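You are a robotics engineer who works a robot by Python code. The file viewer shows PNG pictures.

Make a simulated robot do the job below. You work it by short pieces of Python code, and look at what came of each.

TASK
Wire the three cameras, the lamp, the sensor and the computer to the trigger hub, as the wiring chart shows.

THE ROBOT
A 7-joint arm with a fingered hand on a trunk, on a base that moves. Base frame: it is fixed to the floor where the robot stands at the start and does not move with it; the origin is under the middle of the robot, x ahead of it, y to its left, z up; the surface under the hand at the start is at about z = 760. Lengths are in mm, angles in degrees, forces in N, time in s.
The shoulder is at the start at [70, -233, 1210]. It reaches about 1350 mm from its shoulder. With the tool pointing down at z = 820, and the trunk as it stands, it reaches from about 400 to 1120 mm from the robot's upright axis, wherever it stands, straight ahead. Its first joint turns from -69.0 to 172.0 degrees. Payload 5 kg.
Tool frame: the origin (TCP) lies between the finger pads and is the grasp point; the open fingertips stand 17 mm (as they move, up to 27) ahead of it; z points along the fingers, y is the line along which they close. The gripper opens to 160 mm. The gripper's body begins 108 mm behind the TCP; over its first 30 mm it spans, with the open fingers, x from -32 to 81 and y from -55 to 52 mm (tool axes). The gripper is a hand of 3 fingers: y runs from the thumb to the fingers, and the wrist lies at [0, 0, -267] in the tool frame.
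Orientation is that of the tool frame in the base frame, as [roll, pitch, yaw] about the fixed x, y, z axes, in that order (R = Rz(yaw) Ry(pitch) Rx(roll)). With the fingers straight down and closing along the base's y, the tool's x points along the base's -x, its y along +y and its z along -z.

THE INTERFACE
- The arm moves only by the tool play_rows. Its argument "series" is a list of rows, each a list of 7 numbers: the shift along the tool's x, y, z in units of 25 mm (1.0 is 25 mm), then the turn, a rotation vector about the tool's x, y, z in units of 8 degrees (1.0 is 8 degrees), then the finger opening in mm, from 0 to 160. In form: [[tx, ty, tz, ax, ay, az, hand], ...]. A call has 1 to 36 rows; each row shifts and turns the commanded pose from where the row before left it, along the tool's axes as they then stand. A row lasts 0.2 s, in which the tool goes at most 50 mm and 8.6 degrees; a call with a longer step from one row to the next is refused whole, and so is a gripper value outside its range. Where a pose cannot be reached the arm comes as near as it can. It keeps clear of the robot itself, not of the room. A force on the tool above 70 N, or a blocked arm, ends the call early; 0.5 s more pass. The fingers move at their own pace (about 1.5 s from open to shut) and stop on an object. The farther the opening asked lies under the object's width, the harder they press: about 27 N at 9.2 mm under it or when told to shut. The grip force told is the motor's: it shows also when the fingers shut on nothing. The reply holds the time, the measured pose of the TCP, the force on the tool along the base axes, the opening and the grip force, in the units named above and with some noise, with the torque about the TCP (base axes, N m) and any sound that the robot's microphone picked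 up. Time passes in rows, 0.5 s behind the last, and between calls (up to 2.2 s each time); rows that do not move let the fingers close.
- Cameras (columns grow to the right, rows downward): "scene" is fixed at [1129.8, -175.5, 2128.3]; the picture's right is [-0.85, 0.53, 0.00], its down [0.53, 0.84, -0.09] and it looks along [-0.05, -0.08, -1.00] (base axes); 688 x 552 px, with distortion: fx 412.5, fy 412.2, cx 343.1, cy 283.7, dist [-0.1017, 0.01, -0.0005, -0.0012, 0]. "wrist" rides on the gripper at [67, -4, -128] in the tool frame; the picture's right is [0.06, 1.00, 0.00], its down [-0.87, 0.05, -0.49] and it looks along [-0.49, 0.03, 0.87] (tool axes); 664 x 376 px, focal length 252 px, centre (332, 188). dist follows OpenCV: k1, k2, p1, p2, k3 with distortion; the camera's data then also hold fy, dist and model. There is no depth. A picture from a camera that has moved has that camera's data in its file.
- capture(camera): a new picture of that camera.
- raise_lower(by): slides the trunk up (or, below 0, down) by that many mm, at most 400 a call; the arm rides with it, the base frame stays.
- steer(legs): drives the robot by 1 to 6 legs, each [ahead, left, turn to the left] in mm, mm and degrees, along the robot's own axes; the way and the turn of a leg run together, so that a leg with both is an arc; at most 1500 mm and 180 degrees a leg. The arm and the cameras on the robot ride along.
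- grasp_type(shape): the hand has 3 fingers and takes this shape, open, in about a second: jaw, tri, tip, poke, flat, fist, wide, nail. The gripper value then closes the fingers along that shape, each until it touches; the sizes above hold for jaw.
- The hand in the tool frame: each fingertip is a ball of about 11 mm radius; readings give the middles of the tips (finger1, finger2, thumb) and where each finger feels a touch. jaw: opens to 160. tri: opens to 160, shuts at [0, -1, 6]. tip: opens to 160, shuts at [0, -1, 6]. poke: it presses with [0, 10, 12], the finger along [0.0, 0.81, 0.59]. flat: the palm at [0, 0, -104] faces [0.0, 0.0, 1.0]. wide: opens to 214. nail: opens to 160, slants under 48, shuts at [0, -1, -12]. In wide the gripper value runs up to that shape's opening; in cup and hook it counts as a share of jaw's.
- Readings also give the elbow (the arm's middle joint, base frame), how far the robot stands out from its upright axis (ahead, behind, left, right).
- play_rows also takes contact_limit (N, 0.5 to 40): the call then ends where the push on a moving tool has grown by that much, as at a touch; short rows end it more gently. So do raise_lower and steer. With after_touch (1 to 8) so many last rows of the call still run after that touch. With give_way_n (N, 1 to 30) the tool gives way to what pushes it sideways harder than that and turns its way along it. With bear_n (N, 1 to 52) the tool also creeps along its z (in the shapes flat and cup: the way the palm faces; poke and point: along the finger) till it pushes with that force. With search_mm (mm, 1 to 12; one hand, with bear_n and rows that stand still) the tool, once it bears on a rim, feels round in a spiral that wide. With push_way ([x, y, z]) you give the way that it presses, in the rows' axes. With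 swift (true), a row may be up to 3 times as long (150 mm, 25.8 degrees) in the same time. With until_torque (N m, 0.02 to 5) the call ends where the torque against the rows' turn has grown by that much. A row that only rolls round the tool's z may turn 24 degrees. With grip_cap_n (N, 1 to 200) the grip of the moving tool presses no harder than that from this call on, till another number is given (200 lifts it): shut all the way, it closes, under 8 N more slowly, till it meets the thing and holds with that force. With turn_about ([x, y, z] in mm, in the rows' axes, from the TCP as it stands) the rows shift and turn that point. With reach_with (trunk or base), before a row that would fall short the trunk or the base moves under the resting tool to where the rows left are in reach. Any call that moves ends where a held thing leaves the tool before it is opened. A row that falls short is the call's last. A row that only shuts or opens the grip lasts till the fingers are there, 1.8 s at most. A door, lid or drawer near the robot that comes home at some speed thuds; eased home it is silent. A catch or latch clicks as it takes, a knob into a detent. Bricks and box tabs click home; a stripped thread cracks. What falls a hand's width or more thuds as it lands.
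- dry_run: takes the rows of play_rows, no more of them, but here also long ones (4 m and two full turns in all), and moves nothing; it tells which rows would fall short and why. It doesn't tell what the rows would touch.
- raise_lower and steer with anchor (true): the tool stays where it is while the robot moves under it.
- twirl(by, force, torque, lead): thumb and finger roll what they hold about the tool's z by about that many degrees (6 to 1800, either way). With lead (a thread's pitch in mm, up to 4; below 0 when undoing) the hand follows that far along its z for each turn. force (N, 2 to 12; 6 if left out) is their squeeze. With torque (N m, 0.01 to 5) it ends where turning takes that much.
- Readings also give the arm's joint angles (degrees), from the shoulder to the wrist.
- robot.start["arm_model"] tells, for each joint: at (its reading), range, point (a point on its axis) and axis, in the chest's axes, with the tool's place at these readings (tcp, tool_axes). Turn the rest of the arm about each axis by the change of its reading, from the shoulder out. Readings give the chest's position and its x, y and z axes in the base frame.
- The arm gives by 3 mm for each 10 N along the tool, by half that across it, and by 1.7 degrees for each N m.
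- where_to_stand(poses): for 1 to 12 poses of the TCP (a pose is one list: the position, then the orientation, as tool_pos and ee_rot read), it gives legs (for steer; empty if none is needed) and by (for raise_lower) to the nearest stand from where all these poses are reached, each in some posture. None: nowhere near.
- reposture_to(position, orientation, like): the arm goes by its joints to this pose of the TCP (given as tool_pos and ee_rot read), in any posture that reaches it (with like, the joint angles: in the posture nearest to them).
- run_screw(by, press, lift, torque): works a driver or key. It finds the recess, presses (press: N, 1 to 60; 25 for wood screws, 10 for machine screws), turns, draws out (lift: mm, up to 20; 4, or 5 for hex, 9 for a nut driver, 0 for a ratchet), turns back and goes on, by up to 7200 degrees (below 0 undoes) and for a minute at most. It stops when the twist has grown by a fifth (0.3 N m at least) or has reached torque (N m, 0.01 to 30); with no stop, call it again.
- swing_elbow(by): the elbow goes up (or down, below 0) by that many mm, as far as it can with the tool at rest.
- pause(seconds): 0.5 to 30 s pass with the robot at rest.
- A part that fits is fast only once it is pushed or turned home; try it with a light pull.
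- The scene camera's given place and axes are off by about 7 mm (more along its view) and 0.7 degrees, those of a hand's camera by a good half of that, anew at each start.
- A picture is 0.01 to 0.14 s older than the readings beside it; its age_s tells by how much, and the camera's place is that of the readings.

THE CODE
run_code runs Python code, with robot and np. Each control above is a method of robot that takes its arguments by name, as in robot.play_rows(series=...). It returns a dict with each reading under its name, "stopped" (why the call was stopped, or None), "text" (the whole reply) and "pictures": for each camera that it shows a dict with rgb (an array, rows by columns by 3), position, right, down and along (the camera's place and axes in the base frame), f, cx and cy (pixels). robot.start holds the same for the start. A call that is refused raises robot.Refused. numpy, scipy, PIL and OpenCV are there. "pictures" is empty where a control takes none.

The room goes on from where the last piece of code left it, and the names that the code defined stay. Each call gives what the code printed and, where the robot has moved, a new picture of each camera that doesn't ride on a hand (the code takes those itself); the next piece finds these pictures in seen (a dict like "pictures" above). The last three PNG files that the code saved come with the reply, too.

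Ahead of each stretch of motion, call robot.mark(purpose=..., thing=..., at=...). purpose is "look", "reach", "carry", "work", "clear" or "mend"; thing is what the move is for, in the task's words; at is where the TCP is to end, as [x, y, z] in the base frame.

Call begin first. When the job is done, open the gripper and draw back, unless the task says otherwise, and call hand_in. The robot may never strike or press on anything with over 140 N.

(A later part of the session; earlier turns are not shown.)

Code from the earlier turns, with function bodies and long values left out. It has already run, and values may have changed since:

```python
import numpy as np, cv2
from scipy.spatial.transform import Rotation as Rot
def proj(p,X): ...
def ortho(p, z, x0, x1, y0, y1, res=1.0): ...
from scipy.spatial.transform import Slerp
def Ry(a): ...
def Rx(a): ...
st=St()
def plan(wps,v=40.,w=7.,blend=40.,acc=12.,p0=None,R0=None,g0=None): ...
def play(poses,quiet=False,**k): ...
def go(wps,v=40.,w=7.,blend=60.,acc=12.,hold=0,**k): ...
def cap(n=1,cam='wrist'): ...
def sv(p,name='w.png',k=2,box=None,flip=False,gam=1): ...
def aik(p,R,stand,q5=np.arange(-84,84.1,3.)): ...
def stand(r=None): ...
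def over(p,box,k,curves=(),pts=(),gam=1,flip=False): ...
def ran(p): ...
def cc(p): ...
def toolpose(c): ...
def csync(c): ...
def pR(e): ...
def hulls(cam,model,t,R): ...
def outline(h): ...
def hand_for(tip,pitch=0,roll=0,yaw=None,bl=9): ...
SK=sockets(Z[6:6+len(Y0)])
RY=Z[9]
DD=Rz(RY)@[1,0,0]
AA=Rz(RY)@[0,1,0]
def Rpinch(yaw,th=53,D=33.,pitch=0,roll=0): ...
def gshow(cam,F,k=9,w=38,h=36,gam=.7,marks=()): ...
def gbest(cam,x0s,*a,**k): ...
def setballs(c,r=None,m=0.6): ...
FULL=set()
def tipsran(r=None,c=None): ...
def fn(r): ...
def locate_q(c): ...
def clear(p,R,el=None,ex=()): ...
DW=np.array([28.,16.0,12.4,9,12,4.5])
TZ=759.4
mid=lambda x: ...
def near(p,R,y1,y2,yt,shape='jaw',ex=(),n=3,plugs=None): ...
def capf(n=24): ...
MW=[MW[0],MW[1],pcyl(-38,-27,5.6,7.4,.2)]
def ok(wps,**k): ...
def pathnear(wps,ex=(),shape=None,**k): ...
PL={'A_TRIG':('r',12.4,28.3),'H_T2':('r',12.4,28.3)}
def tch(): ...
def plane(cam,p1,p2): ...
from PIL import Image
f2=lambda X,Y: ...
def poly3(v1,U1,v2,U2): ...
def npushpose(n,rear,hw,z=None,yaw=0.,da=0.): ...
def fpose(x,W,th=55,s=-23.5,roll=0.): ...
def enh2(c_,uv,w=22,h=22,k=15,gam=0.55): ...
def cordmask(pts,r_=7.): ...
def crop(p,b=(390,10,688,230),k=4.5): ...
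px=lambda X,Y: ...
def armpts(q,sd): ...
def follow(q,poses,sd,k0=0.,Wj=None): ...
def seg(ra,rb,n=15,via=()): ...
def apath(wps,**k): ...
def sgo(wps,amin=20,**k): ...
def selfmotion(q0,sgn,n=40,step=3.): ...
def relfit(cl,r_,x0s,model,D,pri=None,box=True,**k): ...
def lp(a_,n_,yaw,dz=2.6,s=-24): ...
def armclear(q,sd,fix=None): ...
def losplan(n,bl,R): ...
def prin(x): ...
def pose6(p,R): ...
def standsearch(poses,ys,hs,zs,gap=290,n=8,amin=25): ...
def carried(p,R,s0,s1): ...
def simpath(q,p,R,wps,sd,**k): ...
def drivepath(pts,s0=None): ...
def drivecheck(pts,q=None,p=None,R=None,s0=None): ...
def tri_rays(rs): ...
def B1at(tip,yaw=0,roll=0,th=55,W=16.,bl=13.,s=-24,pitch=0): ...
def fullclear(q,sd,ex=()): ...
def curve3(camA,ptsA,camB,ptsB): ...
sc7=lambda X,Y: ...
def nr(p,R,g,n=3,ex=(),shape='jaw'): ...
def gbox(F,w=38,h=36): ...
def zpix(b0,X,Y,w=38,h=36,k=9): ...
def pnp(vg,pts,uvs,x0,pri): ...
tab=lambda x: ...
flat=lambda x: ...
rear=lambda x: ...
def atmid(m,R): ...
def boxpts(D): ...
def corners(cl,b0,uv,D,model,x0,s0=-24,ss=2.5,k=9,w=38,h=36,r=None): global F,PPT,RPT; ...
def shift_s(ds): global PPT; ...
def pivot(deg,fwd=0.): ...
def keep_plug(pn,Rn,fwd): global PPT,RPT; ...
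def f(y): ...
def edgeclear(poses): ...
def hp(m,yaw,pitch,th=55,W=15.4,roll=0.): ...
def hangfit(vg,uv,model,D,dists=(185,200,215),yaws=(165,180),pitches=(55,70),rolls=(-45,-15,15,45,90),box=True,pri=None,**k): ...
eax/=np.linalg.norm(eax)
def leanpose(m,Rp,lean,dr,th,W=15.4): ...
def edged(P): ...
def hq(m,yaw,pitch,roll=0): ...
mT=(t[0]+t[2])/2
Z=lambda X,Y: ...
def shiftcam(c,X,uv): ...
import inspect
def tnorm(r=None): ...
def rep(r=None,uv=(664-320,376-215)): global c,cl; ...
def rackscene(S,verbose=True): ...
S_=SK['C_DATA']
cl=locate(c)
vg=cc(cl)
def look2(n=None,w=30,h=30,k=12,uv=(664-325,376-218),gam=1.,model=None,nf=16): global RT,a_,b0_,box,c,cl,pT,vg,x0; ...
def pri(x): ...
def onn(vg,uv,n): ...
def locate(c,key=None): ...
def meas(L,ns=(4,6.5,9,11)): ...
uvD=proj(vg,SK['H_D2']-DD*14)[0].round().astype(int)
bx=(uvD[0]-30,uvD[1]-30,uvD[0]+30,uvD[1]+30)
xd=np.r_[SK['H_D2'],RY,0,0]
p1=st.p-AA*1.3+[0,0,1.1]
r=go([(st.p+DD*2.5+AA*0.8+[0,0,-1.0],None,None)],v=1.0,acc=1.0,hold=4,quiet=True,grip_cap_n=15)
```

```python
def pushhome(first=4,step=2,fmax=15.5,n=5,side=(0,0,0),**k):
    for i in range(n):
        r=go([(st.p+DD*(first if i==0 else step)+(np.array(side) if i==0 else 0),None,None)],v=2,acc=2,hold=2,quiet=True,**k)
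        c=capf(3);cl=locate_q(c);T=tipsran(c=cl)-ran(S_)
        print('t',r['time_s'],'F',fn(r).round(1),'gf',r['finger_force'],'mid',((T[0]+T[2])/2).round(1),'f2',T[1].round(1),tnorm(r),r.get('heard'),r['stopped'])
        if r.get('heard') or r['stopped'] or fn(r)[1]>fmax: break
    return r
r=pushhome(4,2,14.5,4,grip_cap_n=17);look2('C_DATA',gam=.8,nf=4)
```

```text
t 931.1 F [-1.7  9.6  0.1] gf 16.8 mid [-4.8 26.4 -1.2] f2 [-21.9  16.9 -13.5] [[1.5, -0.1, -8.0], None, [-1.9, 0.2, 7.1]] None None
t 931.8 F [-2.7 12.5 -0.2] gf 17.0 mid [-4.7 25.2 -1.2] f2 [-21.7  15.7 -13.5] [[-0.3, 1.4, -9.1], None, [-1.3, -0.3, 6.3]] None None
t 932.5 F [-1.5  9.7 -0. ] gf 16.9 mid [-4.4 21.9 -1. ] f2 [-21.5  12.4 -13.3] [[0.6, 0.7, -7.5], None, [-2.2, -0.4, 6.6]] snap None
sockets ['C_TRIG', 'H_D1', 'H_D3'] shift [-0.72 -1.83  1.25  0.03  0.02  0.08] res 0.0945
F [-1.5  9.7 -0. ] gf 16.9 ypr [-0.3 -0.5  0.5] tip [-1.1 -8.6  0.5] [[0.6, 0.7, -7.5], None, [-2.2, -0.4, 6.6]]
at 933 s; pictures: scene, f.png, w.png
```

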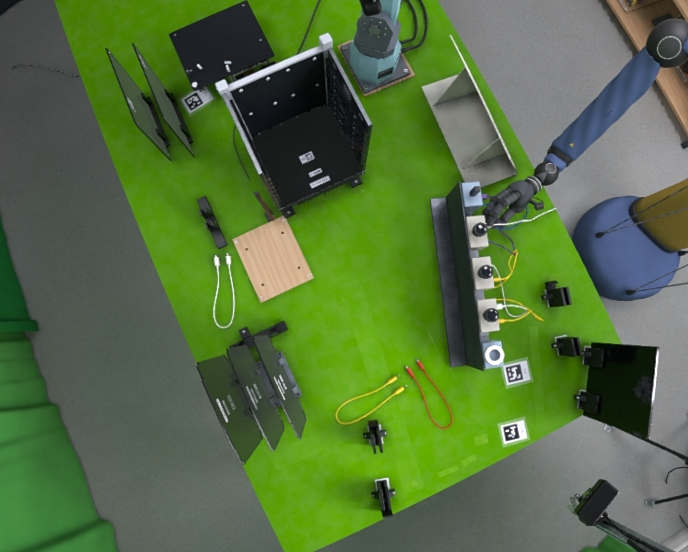

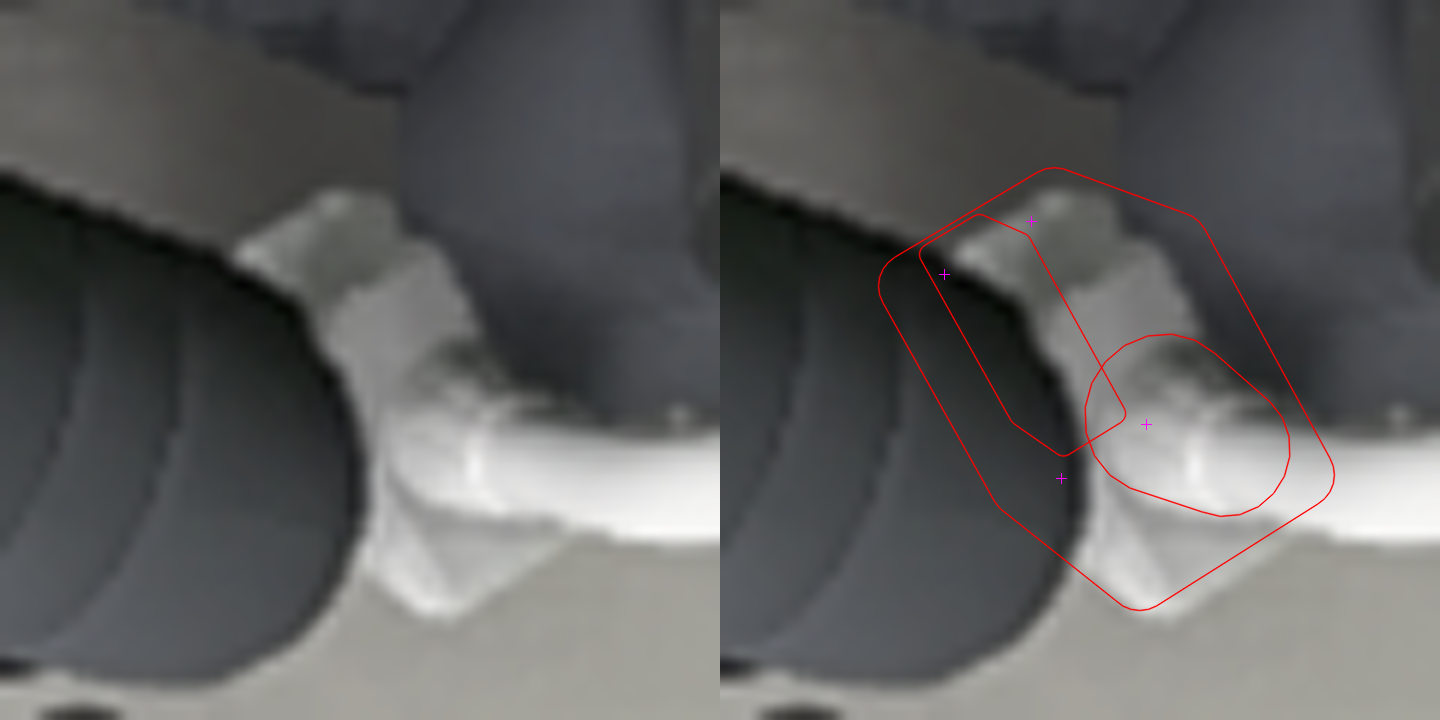

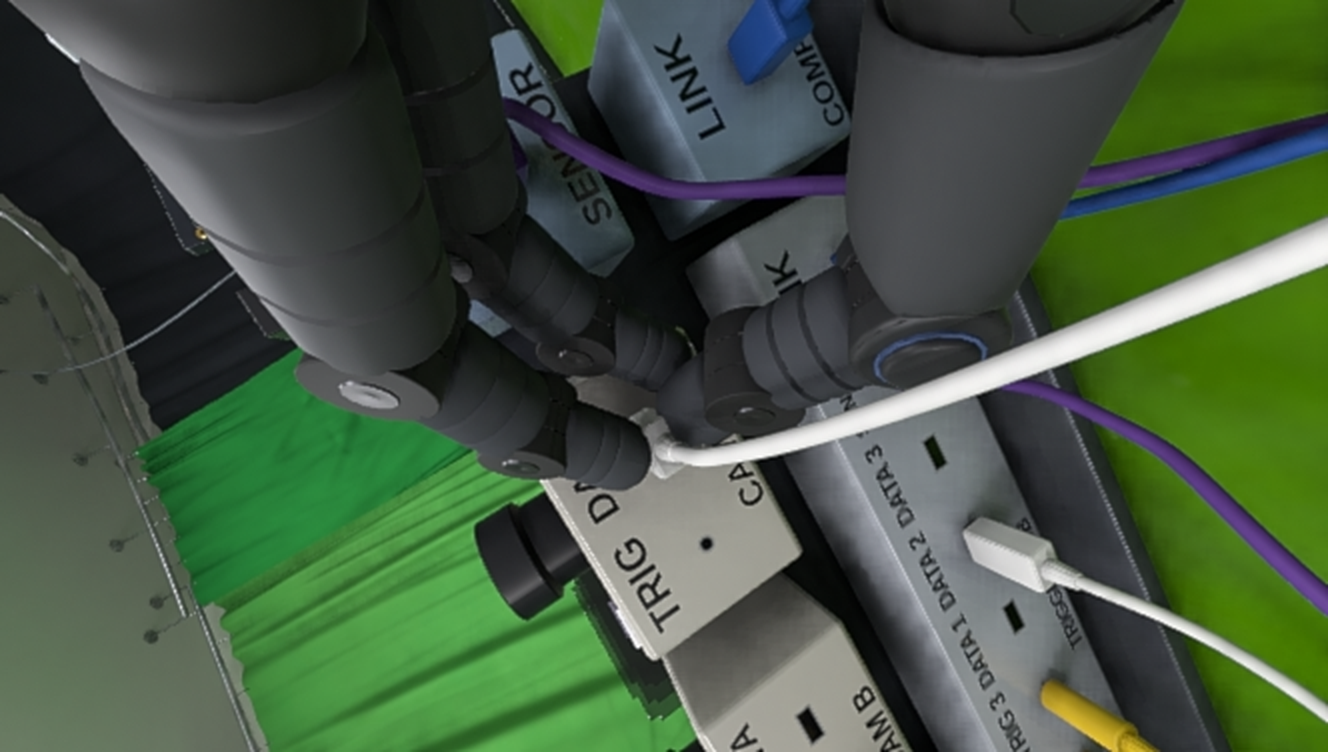

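```python
FULL.add('C_DATA');print(type(PL),list(PL))
d=(fn(st.last)[1]+4)/1.95
r=go([(st.p-DD*d,None,None)],v=4,acc=4,hold=2,quiet=True);c=capf(3);print(fn(r),tipsran(c=locate_q(c))-ran(S_),r.get('heard'),r['stopped'])
S=cap(12,'scene');Image.fromarray(ortho(S,760,200,620,-300,60,0.4)).save('o.png')
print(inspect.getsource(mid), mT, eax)
```

```text
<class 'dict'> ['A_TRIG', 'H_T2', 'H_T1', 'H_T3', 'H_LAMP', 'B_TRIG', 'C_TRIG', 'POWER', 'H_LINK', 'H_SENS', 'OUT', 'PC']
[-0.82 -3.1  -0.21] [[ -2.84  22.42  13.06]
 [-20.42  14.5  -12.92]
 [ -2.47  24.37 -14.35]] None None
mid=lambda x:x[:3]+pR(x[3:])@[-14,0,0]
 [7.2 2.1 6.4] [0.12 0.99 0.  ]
at 934 s; pictures: scene, o.png
```

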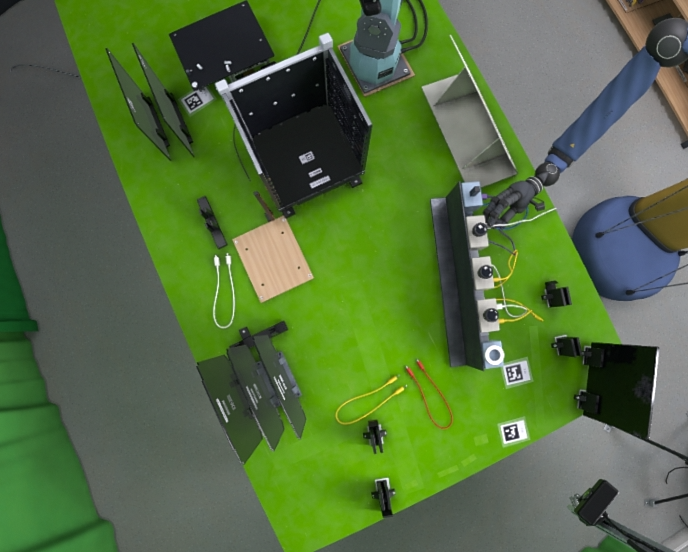

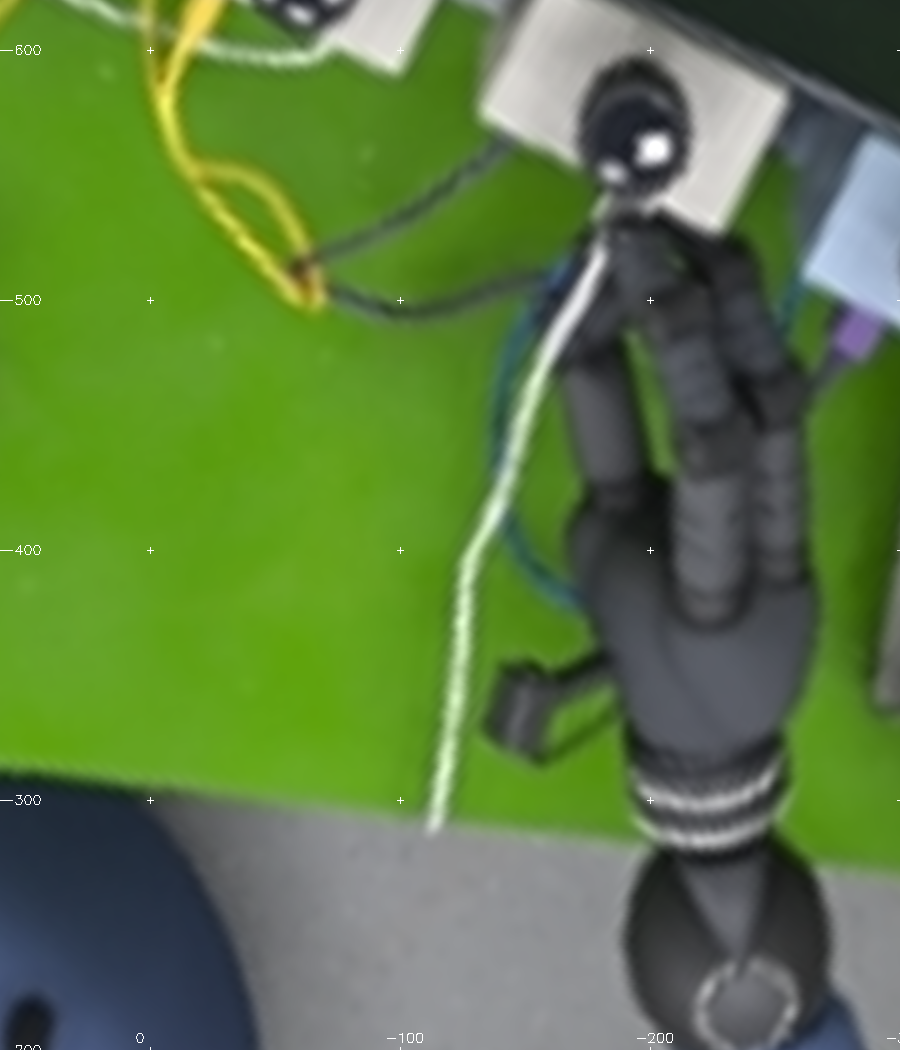

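```python
PL['C_DATA']=PL['H_LINK'].__class__ if False else PL.get('C_DATA');print(PL['H_LINK'],PL['A_TRIG']);del PL['C_DATA']
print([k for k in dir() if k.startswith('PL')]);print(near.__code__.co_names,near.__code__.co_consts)
sF=stand()
for dzp in (70,110):
  for ro in (-90,-60,-30,0,30,60,90):
    Rp=pR([173.4,78,ro]);m=np.array([252,-110,TZ-dzp])
    for flip in (0,180):
      if flip and abs(ro)<90: continue
      p,R=hp(m,173.4,78,55,16,ro+flip);o=aik(p,R,sF,np.arange(-84,84.1,8.))
      print(dzp,ro+flip,edgeclear([(p,R,22)]),clear(p,R),[(q[:7].round().tolist(),round(q[7])) for q in o[:1]])
```

```text
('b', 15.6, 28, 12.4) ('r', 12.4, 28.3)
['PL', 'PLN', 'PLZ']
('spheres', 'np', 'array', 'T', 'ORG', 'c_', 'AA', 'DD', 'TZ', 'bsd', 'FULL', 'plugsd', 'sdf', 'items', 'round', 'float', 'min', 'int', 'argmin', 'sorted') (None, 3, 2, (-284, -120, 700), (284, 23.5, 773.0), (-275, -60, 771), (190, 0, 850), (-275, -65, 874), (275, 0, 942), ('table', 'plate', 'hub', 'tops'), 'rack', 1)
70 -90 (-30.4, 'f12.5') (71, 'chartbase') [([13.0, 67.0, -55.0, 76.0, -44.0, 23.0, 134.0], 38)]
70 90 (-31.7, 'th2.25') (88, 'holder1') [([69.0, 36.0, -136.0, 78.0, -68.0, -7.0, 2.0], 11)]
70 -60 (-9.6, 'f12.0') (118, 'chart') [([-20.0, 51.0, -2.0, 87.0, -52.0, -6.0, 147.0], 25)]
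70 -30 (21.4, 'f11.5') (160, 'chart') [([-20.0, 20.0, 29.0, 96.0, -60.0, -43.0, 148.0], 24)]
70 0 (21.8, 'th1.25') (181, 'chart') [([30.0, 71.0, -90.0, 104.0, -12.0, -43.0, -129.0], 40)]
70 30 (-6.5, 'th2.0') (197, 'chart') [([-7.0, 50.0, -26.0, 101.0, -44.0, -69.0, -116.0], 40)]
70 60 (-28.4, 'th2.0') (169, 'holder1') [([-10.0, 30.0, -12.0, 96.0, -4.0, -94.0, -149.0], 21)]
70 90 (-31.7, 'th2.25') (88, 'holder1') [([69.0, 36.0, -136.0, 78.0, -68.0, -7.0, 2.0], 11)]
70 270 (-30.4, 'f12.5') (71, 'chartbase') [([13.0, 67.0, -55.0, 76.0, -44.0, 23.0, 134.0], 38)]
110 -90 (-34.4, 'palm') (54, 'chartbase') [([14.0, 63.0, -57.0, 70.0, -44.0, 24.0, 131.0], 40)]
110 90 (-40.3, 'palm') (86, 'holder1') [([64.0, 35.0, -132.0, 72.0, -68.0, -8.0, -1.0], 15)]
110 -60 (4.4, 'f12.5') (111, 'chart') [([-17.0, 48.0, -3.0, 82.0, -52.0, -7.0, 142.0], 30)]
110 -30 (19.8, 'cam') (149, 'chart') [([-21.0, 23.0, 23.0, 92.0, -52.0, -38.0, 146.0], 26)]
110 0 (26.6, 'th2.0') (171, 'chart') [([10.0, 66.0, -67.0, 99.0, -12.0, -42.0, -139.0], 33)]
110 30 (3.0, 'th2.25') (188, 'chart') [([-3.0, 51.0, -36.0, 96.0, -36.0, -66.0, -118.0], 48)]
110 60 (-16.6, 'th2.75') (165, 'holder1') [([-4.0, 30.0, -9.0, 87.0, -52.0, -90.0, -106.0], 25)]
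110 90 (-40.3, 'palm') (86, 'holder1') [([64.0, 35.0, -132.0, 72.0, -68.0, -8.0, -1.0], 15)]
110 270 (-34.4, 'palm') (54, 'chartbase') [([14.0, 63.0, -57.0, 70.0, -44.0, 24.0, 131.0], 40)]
at 934 s; pictures: none, as the robot has not moved
```

```python
m0=np.array([250,-110,TZ-95])
pg,Rg=hp(m0,173.4,78,55,16,-35)
pl=pg-Rg[:,2]*75+[-12,0,10]
zt=st.R[:,2];print(zt,pl,Rg[:,2])
Rm=Slerp([0,1],Rot.from_matrix([st.R,Rg]))(0.45).as_matrix()
w1=[(st.p-DD*22-AA*6,None,22.),(st.p-DD*55-zt*60+[0,0,15],None,24.),([300,-175,900],Rm,32.),(pl+[-10,-10,70],Rg,40.),(pl,Rg,40.)]
print(pathnear(w1,v=30,w=7,blend=40));print(edgeclear(plan(w1,v=30,blend=40)));print(apath(w1,v=30,blend=40));ok(w1,v=30,blend=40)
```

```text
[0.99 0.11 0.06] [ 203.16 -130.37  744.57] [ 0.35  0.25 -0.9 ]
[('table', (-43.1, 'f2nail')), ('C_DATA', (2.7, 'f10.0')), ('tops', (11.7, 'f20.0')), ('OUT', (17.5, 'f21.5'))]
(47.1, 'f10.0')
((45, 'chart'), -24, array([ 25.,  83., -89., 108.,  -2., -16., 196.]))
22 clear (48, 'chart') | every row is in reach
at 934 s; pictures: scene
```

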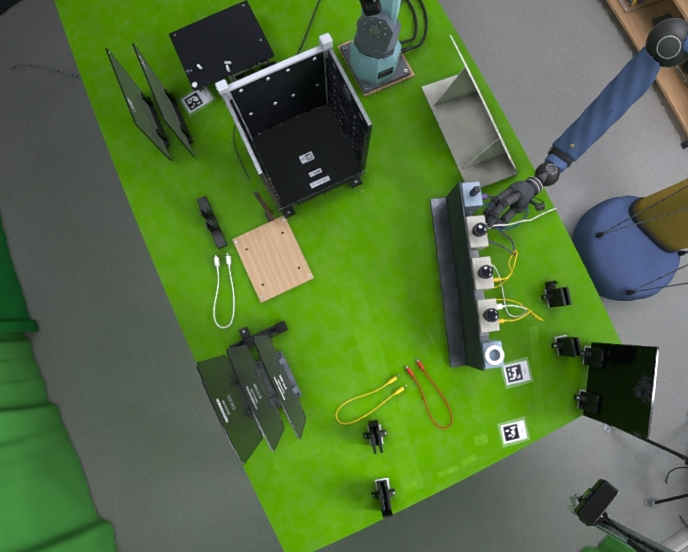

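```python
robot.mark(purpose='clear',thing='white lead at CAM C DATA',at=[float(v) for v in w1[1][0]])
r=play([(st.p+DD*1.0,st.R,22.)],quiet=True);print(fn(r),r.get('touch'),r['stopped'])
robot.mark(purpose='reach',thing='white lead, free plug for HUB DATA 1',at=[float(v) for v in pg])
r=sgo(w1,v=28,w=7,blend=40,acc=7,hold=2);print(r['joint angles'])
c=capf(8);sv(c,'w.png',2,flip=True)
```

```text
[ 0.86  4.34 -2.1 ] [None, [-21.5, 15.9, 17.1], None] None
24 clear (46, 'chart') | every row is in reach
arm ((44, 'chart'), -24, array([ 25.,  82., -89., 108.,  -2., -16., 196.]))
t 947.6 pos [203.7, -132.7, 744.6] rot [-164.7, -20.7, -1.2] F [0.5, 0.6, -0.1] M [0.01, -0.03, 0.03] w 38.3 gf 0.1 stop None
[-35.5, 45.6, 12.4, 105.5, -45.3, -25.1, 167.2]
at 948 s; pictures: scene, w.png
```

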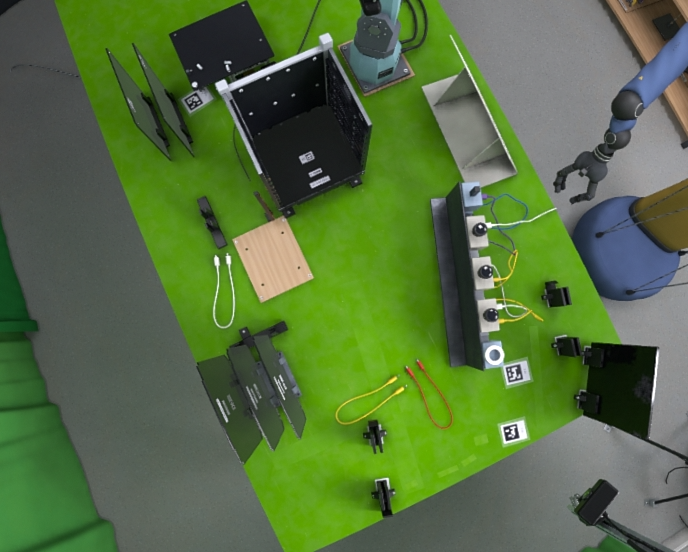

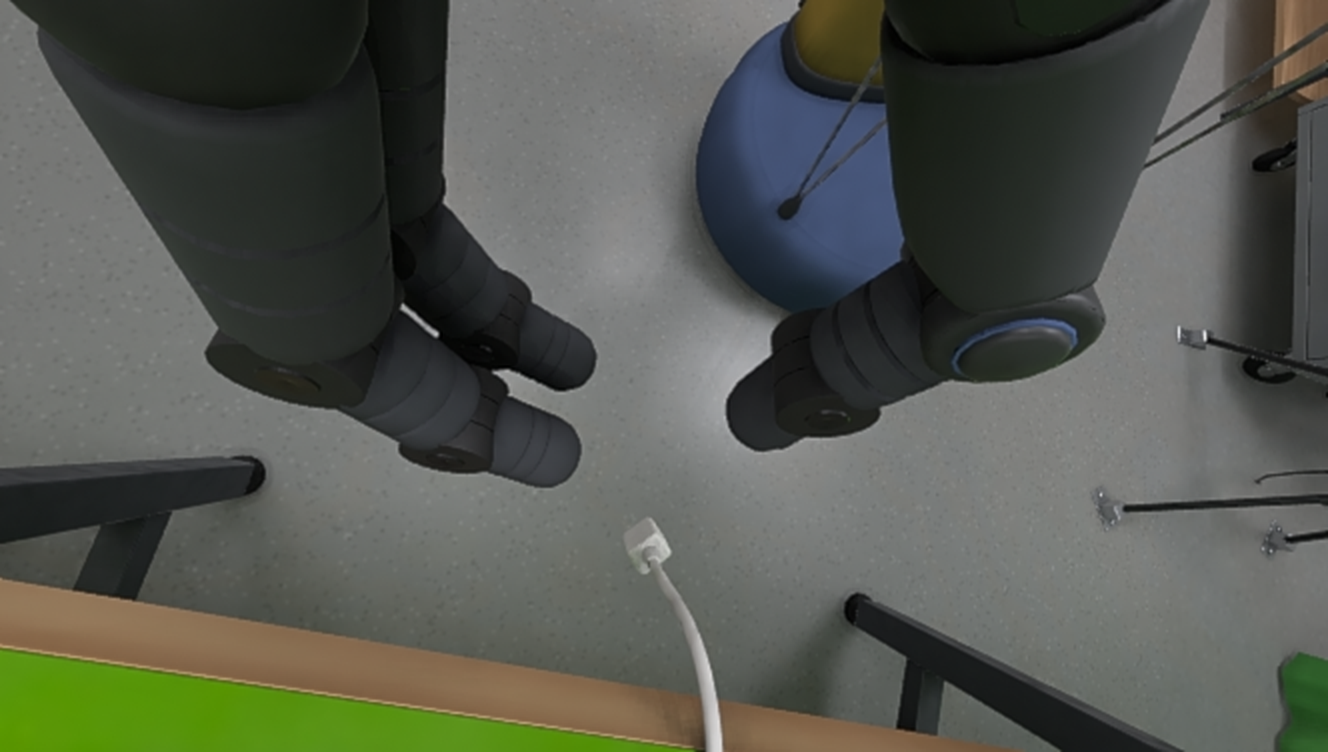

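```python
c=capf(16);CH1=c;vg=cc(c);setballs(c);csync(c)
F=hangfit(vg,(340,104),MW,DW,dists=(190,210,230),yaws=(165,185),pitches=(65,80),rolls=(-60,-30,0,30,60,90))
x=F['x'];print(mid(x),edged(mid(x)),pR(x[3:]).round(2))
```

```text
sc 57 [ 256.9 -110.8  640.4  149.4   83.3  -72. ] sd [0.21 0.35 1.52 3.34 0.37 3.24] dist 239.8
[ 258.34 -111.66  654.3 ] [70.83] [[-0.1   0.66 -0.75]
 [ 0.06 -0.75 -0.66]
 [-0.99 -0.11  0.04]]
at 948 s; pictures: f.png
```

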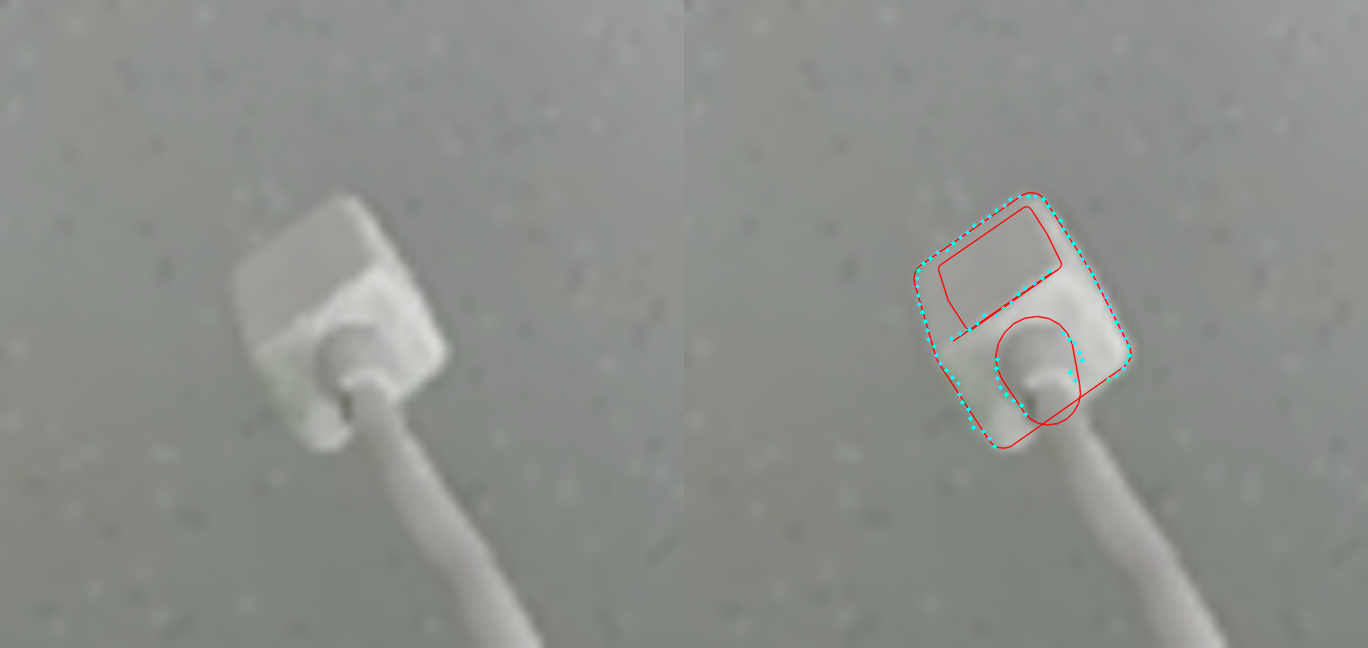

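```python
xh=x.copy()
for dr in (0,8,15):
    Rp=pR(xh[3:])@Rx(dr);R=Rp@Rpinch(0,55,36.5);p=xh[:3]+Rp@[-23.5,0,0]-R@[7.5,0,5.6]
    print(dr,p.round(),edgeclear([(p,R,26)]),clear(p,R),[(q[:7].round().tolist(),round(q[7])) for q in aik(p,R,stand(),np.arange(-84,84.1,8.))[:1]])
Rp=pR(xh[3:])@Rx(5);Rg=Rp@Rpinch(0,55,36.5);pg=xh[:3]+Rp@[-23.5,0,0]-Rg@[7.5,0,5.6]
p1=pg+Rp@[-20,0,22]
w1=[(p1,Rg,30.)];print(edgeclear(plan(w1,v=15)))
r=sgo(w1,v=15,w=4,acc=5,hold=2);print(r['joint angles'])
c=capf(16);CH2=c;vg=cc(c);setballs(c);csync(c);sv(c,'w.png',2,flip=True)
F=gbest(vg,[xh+np.r_[0,0,dz,0,0,0] for dz in (-6,0,6)],MW,DW,lambda x:[0.],box=True,use=(0,1,2),rngs=(5,3,2,1.5,1.2));x=F['x'];print(F['sc'],x,F['sd'],pR(x[3:]).round(2));Image.fromarray(gshow(vg,F)).save('f.png')
```

```text
0 [ 251. -116.  665.] (9.5, 'f12.25') (129, 'chart') [([-23.0, 34.0, 15.0, 87.0, -52.0, -17.0, 138.0], 32)]
8 [ 250. -114.  665.] (18.2, 'f12.25') (141, 'chart') [([-23.0, 27.0, 21.0, 89.0, -52.0, -25.0, 139.0], 32)]
15 [ 250. -113.  665.] (25.6, 'f12.0') (147, 'chart') [([-22.0, 20.0, 27.0, 91.0, -52.0, -32.0, 138.0], 32)]
(19.5, 'f11.75')
7 clear (142, 'chart') | every row is in reach
arm ((201, 'chart'), 4, array([-30.,  43.,   7.,  94., -40., -14., 152.]))
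t 949.6 pos [235.8, -128.5, 685.9] rot [-161.4, -26.8, 4.5] F [-0.4, -0.3, 0.7] M [-0.01, -0.02, 0.04] w 28.8 gf 0.0 stop None
[-29.8, 43.4, 7.2, 94.4, -39.6, -14.8, 152.0]
51.23705877594435 [ 258.61 -107.67  637.95  136.8    82.18  -86.79] [0.3  0.62 0.8  7.64 0.52 7.68] [[-0.1   0.68 -0.72]
 [ 0.09 -0.72 -0.69]
 [-0.99 -0.14  0.01]]
at 950 s; pictures: scene, w.png, f.png
```

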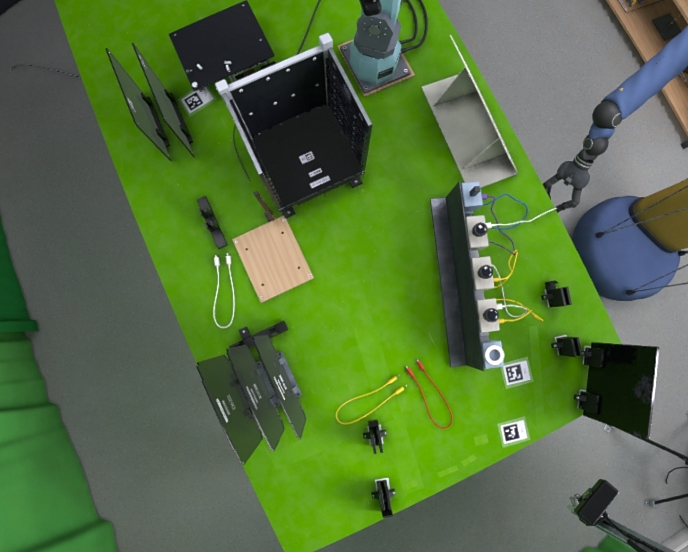

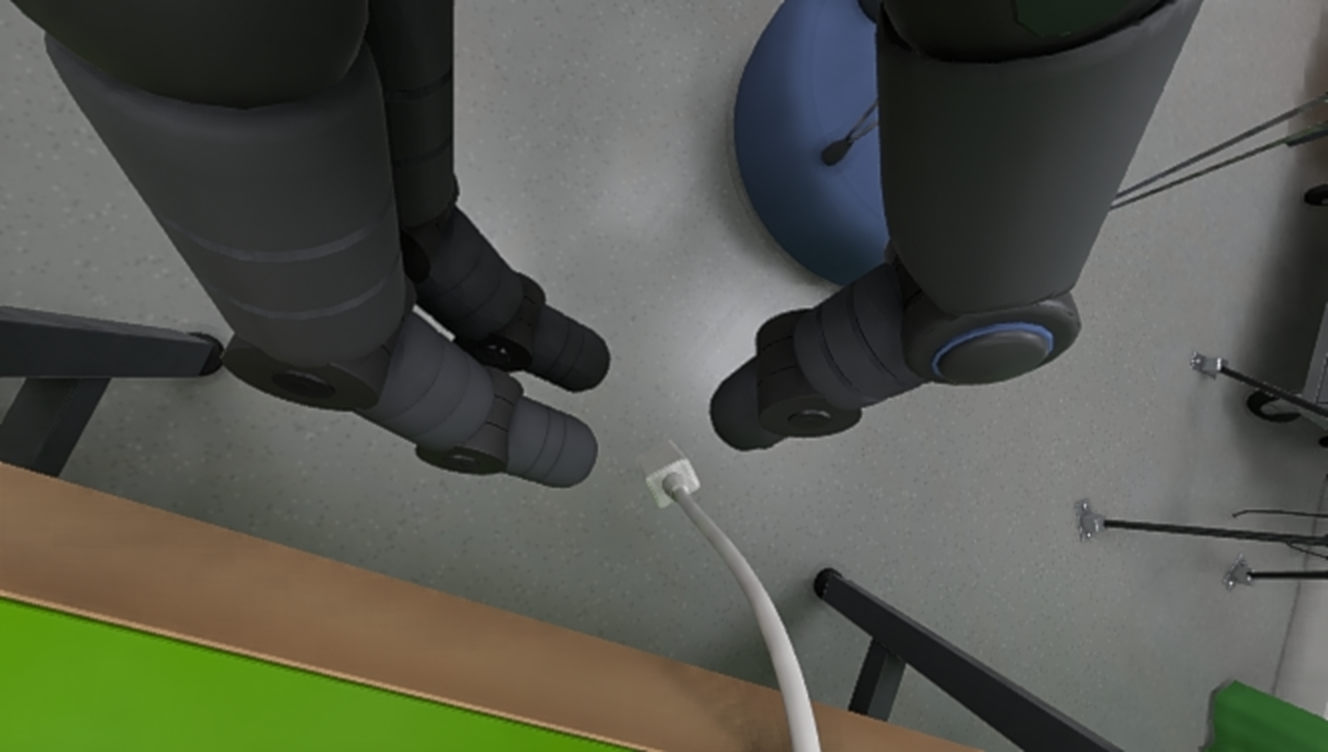

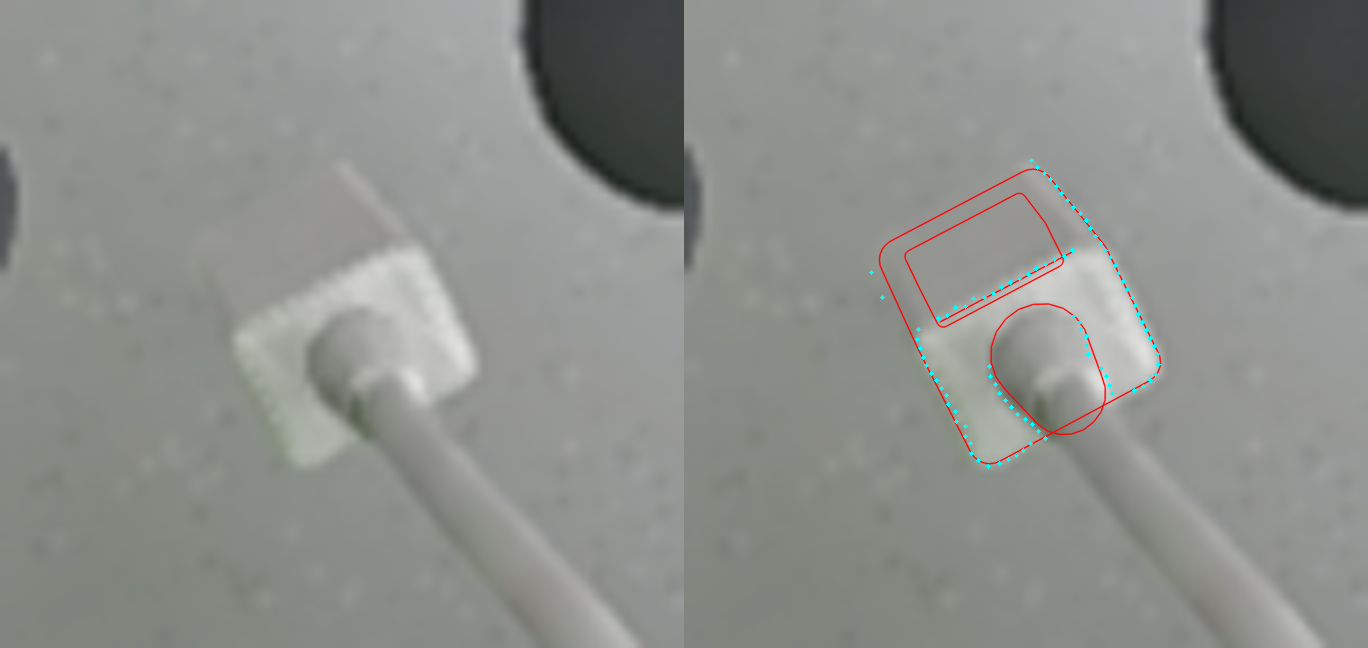

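```python
xh=x.copy();o=vg['position'];rear=xh[:3]+pR(xh[3:])@[-28,0,0];d=(rear-o)/np.linalg.norm(rear-o);rear-=d*1.2
Rp0=pR(xh[3:])@Ry(-1.);Rp=Rp0@Rx(2);Rg=Rp@Rpinch(0,56,36.5);m=rear+Rp0@[6,0,0];pg=m-Rg@[7.5,0,5.6]
w1=[(pg+Rp@[-3,0,9],Rg,27.),(pg,Rg,27.)];print(edgeclear(plan(w1,v=8)))
r=sgo(w1,v=8,w=3,acc=3,blend=5,hold=2)
c=capf(16);CH3=c;vg=cc(c);setballs(c);csync(c);sv(c,'w.png',2,flip=True)
F=relfit(c,r,[xh+np.r_[0,0,dz,0,0,0] for dz in (-3,0,3)],MW,DW);x=F['x'];print(x);Image.fromarray(gshow(vg,F)).save('f.png')
```

```text
(9.5, 'f12.25')
6 clear (126, 'chart') | every row is in reach
arm ((164, 'chart'), 19, array([-24.,  44.,   3.,  89., -43., -11., 148.]))
t 951.3 pos [249.9, -113.6, 661.5] rot [-160.0, -26.3, 9.6] F [-1.4, 0.2, -0.4] M [0.01, 0.0, 0.0] w 27.4 gf 0.0 stop None
sc 73 [-228.6   353.61  641.03] [175.17  81.94 -74.32] [0.05 0.14 0.7  1.78 0.2  1.85] balls [[-17.1, 24.5, 3.5], [-0.2, 11.4, 24.1], [-20.6, -28.3, -4.5]]
[ 257.71 -110.28  641.03  148.7    81.94  -74.32]
at 951 s; pictures: scene, w.png, f.png
```

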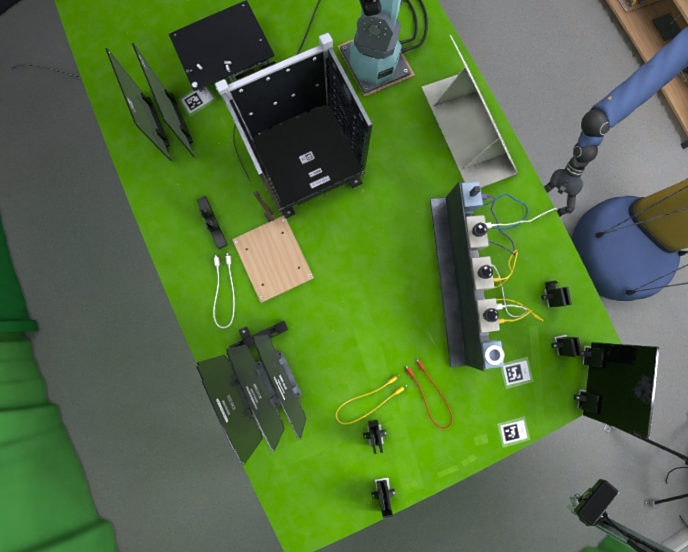

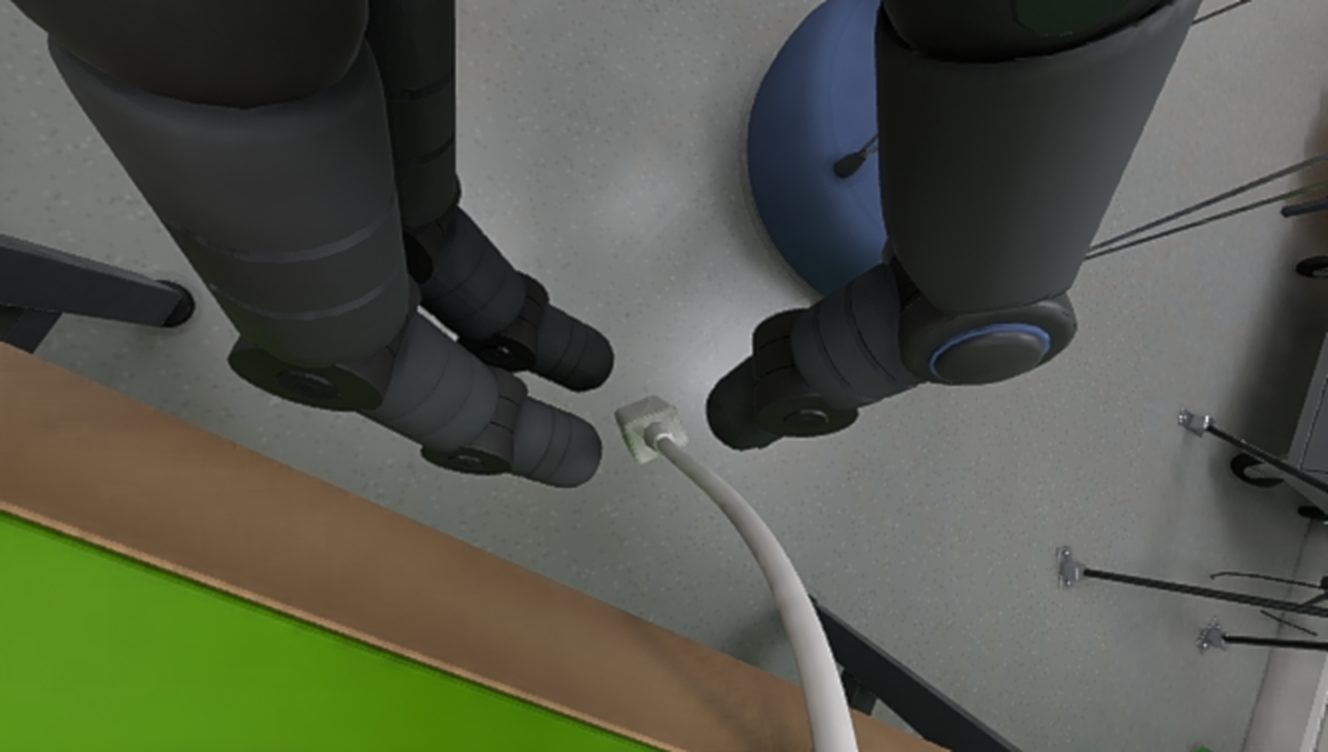

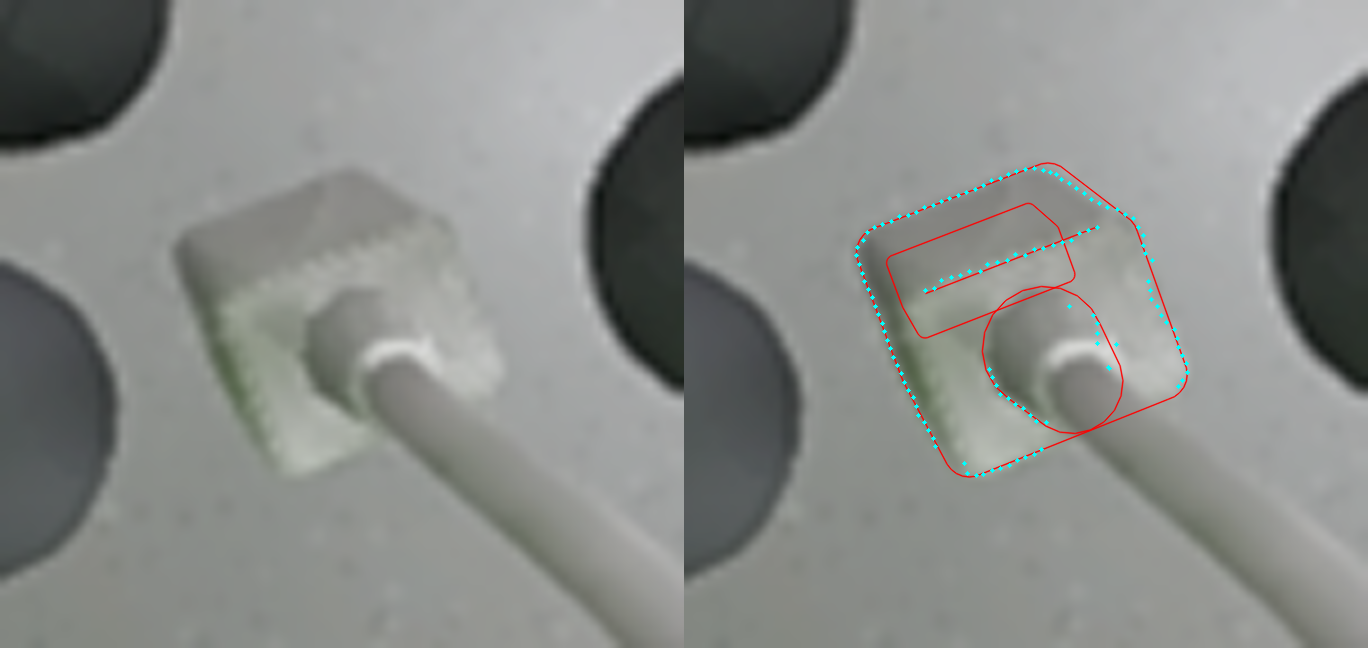

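```python
xh=x.copy();Rp=pR(xh[3:]);p1=st.p+Rp@[-3.3,1.5,0.3]
r=play([(p1,st.R,27.),(p1,st.R,0.)]+[(p1,st.R,0.)]*4,grip_cap_n=14,quiet=True);print(r['finger_force'],r['fingertips'],r.get('touch'),r['mean force'],r['stopped'])
c=capf(16);vg=cc(c);csync(c);pT,RT=toolpose(c)
t=np.array(r['fingertips']);m_=pT+RT@(t[0]+t[2])/2
F=relfit(c,r,[xh+np.r_[0,0,dz,0,0,0] for dz in (-3,0,3)],MW,DW,lambda x:[((pR(x[3:]).T@(m_-x[:3]))[0]+22.3)/1.5]);x=F['x'];print(x);Image.fromarray(gshow(vg,F)).save('f.png')
```

```text
13.9 [[14.7, 18.1, 6.5], [-15.6, 2.0, 3.0], [-0.2, -11.4, 3.8]] [[10.6, 12.0, 5.9], None, [2.9, -2.6, 5.2]] [0.19, -0.25, 0.37] None
sc 27 [-230.75  350.2   641.45] [191.38  84.71 -64.18] [0.18 0.28 1.36 4.29 0.44 4.36] balls [[-20.0, 16.2, 1.4], [-11.3, -13.8, 16.2], [-22.0, -16.8, -0.9]]
[ 259.8  -113.71  641.45  164.91   84.71  -64.18]
at 953 s; pictures: scene, f.png
```

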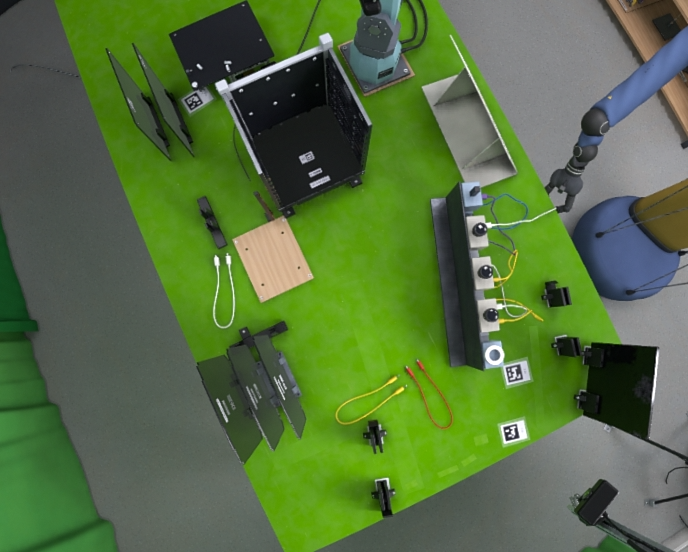

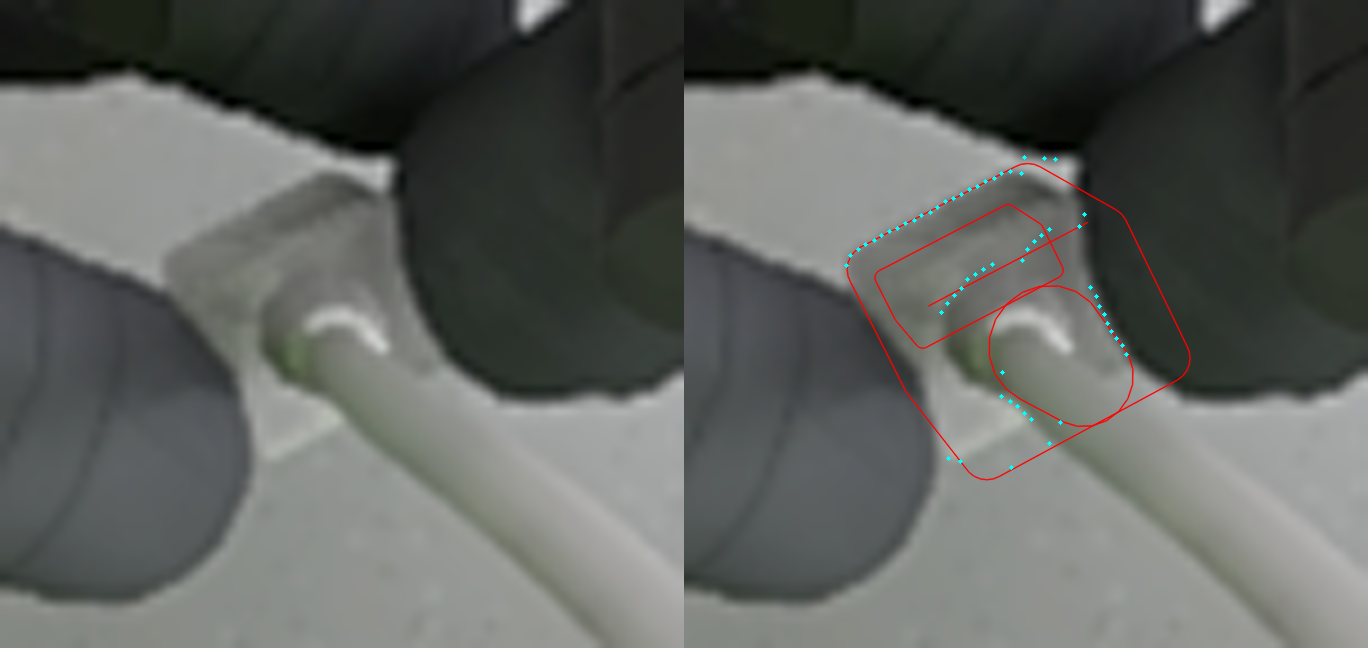

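```python
S_=SK['H_D1'];bl=9.
RBf=Rpinch(0,56,36.5);RPT=RBf.T;t=np.array(st.last['fingertips']);mT=(t[0]+t[2])/2;PPT=mT+RPT@[22.5,0,0]
pv,Rv=hand_for(S_-DD*130-AA*25+[0,0,95],pitch=8)
sl=Slerp([0,1],Rot.from_matrix([st.R,Rv]));print(np.degrees((Rot.from_matrix(st.R).inv()*Rot.from_matrix(Rv)).magnitude()))
w1=[(st.p+[-22,0,50],None,None),(st.p+[-30,0,150],sl(.12).as_matrix(),None),([320,-85,905],sl(.55).as_matrix(),None),(pv,Rv,None)]
print(pv,edgeclear(plan(w1,v=20,w=6,blend=50)),pathnear(w1,v=20,w=6,blend=50)[1:])
robot.mark(purpose='carry',thing='white lead to HUB DATA 1',at=[float(v) for v in hand_for(S_)[0]])
r=sgo(w1,v=22,w=6,blend=50,acc=5,hold=2);print(r['joint angles'],r['touch'])
c=capf(12);cl=locate(c);sv(c,'w.png',2,flip=True)
```

```text
134.04209687302452
[517.81 -19.34 917.84] (8.9, 'f12.0') [('holder1', (71.2, 'f11.25')), ('B_TRIG', (112.6, 'f20.25')), ('chart', (122.9, 'f12.5'))]
31 clear (86, 'holder1') | every row is in reach
arm ((166, 'chart'), 15, array([ 29.,  61., -58., 106., -23., -70.,  54.]))
t 959.9 pos [515.6, -17.3, 918.6] rot [153.7, 41.6, 120.1] F [0.2, -0.2, 0.0] M [-0.01, 0.03, -0.01] w 2.4 gf 14.0 stop None
[28.7, 61.0, -57.5, 106.3, -21.2, -70.5, 52.6] [[9.7, 10.9, 5.9], None, [3.6, -2.6, 5.1]]
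sockets ['POWER', 'H_LAMP', 'H_T1', 'H_D3'] shift [ 1.02 -0.35  0.24  0.04 -0.02  0.13] res 0.09
at 960 s; pictures: scene, w.png
```

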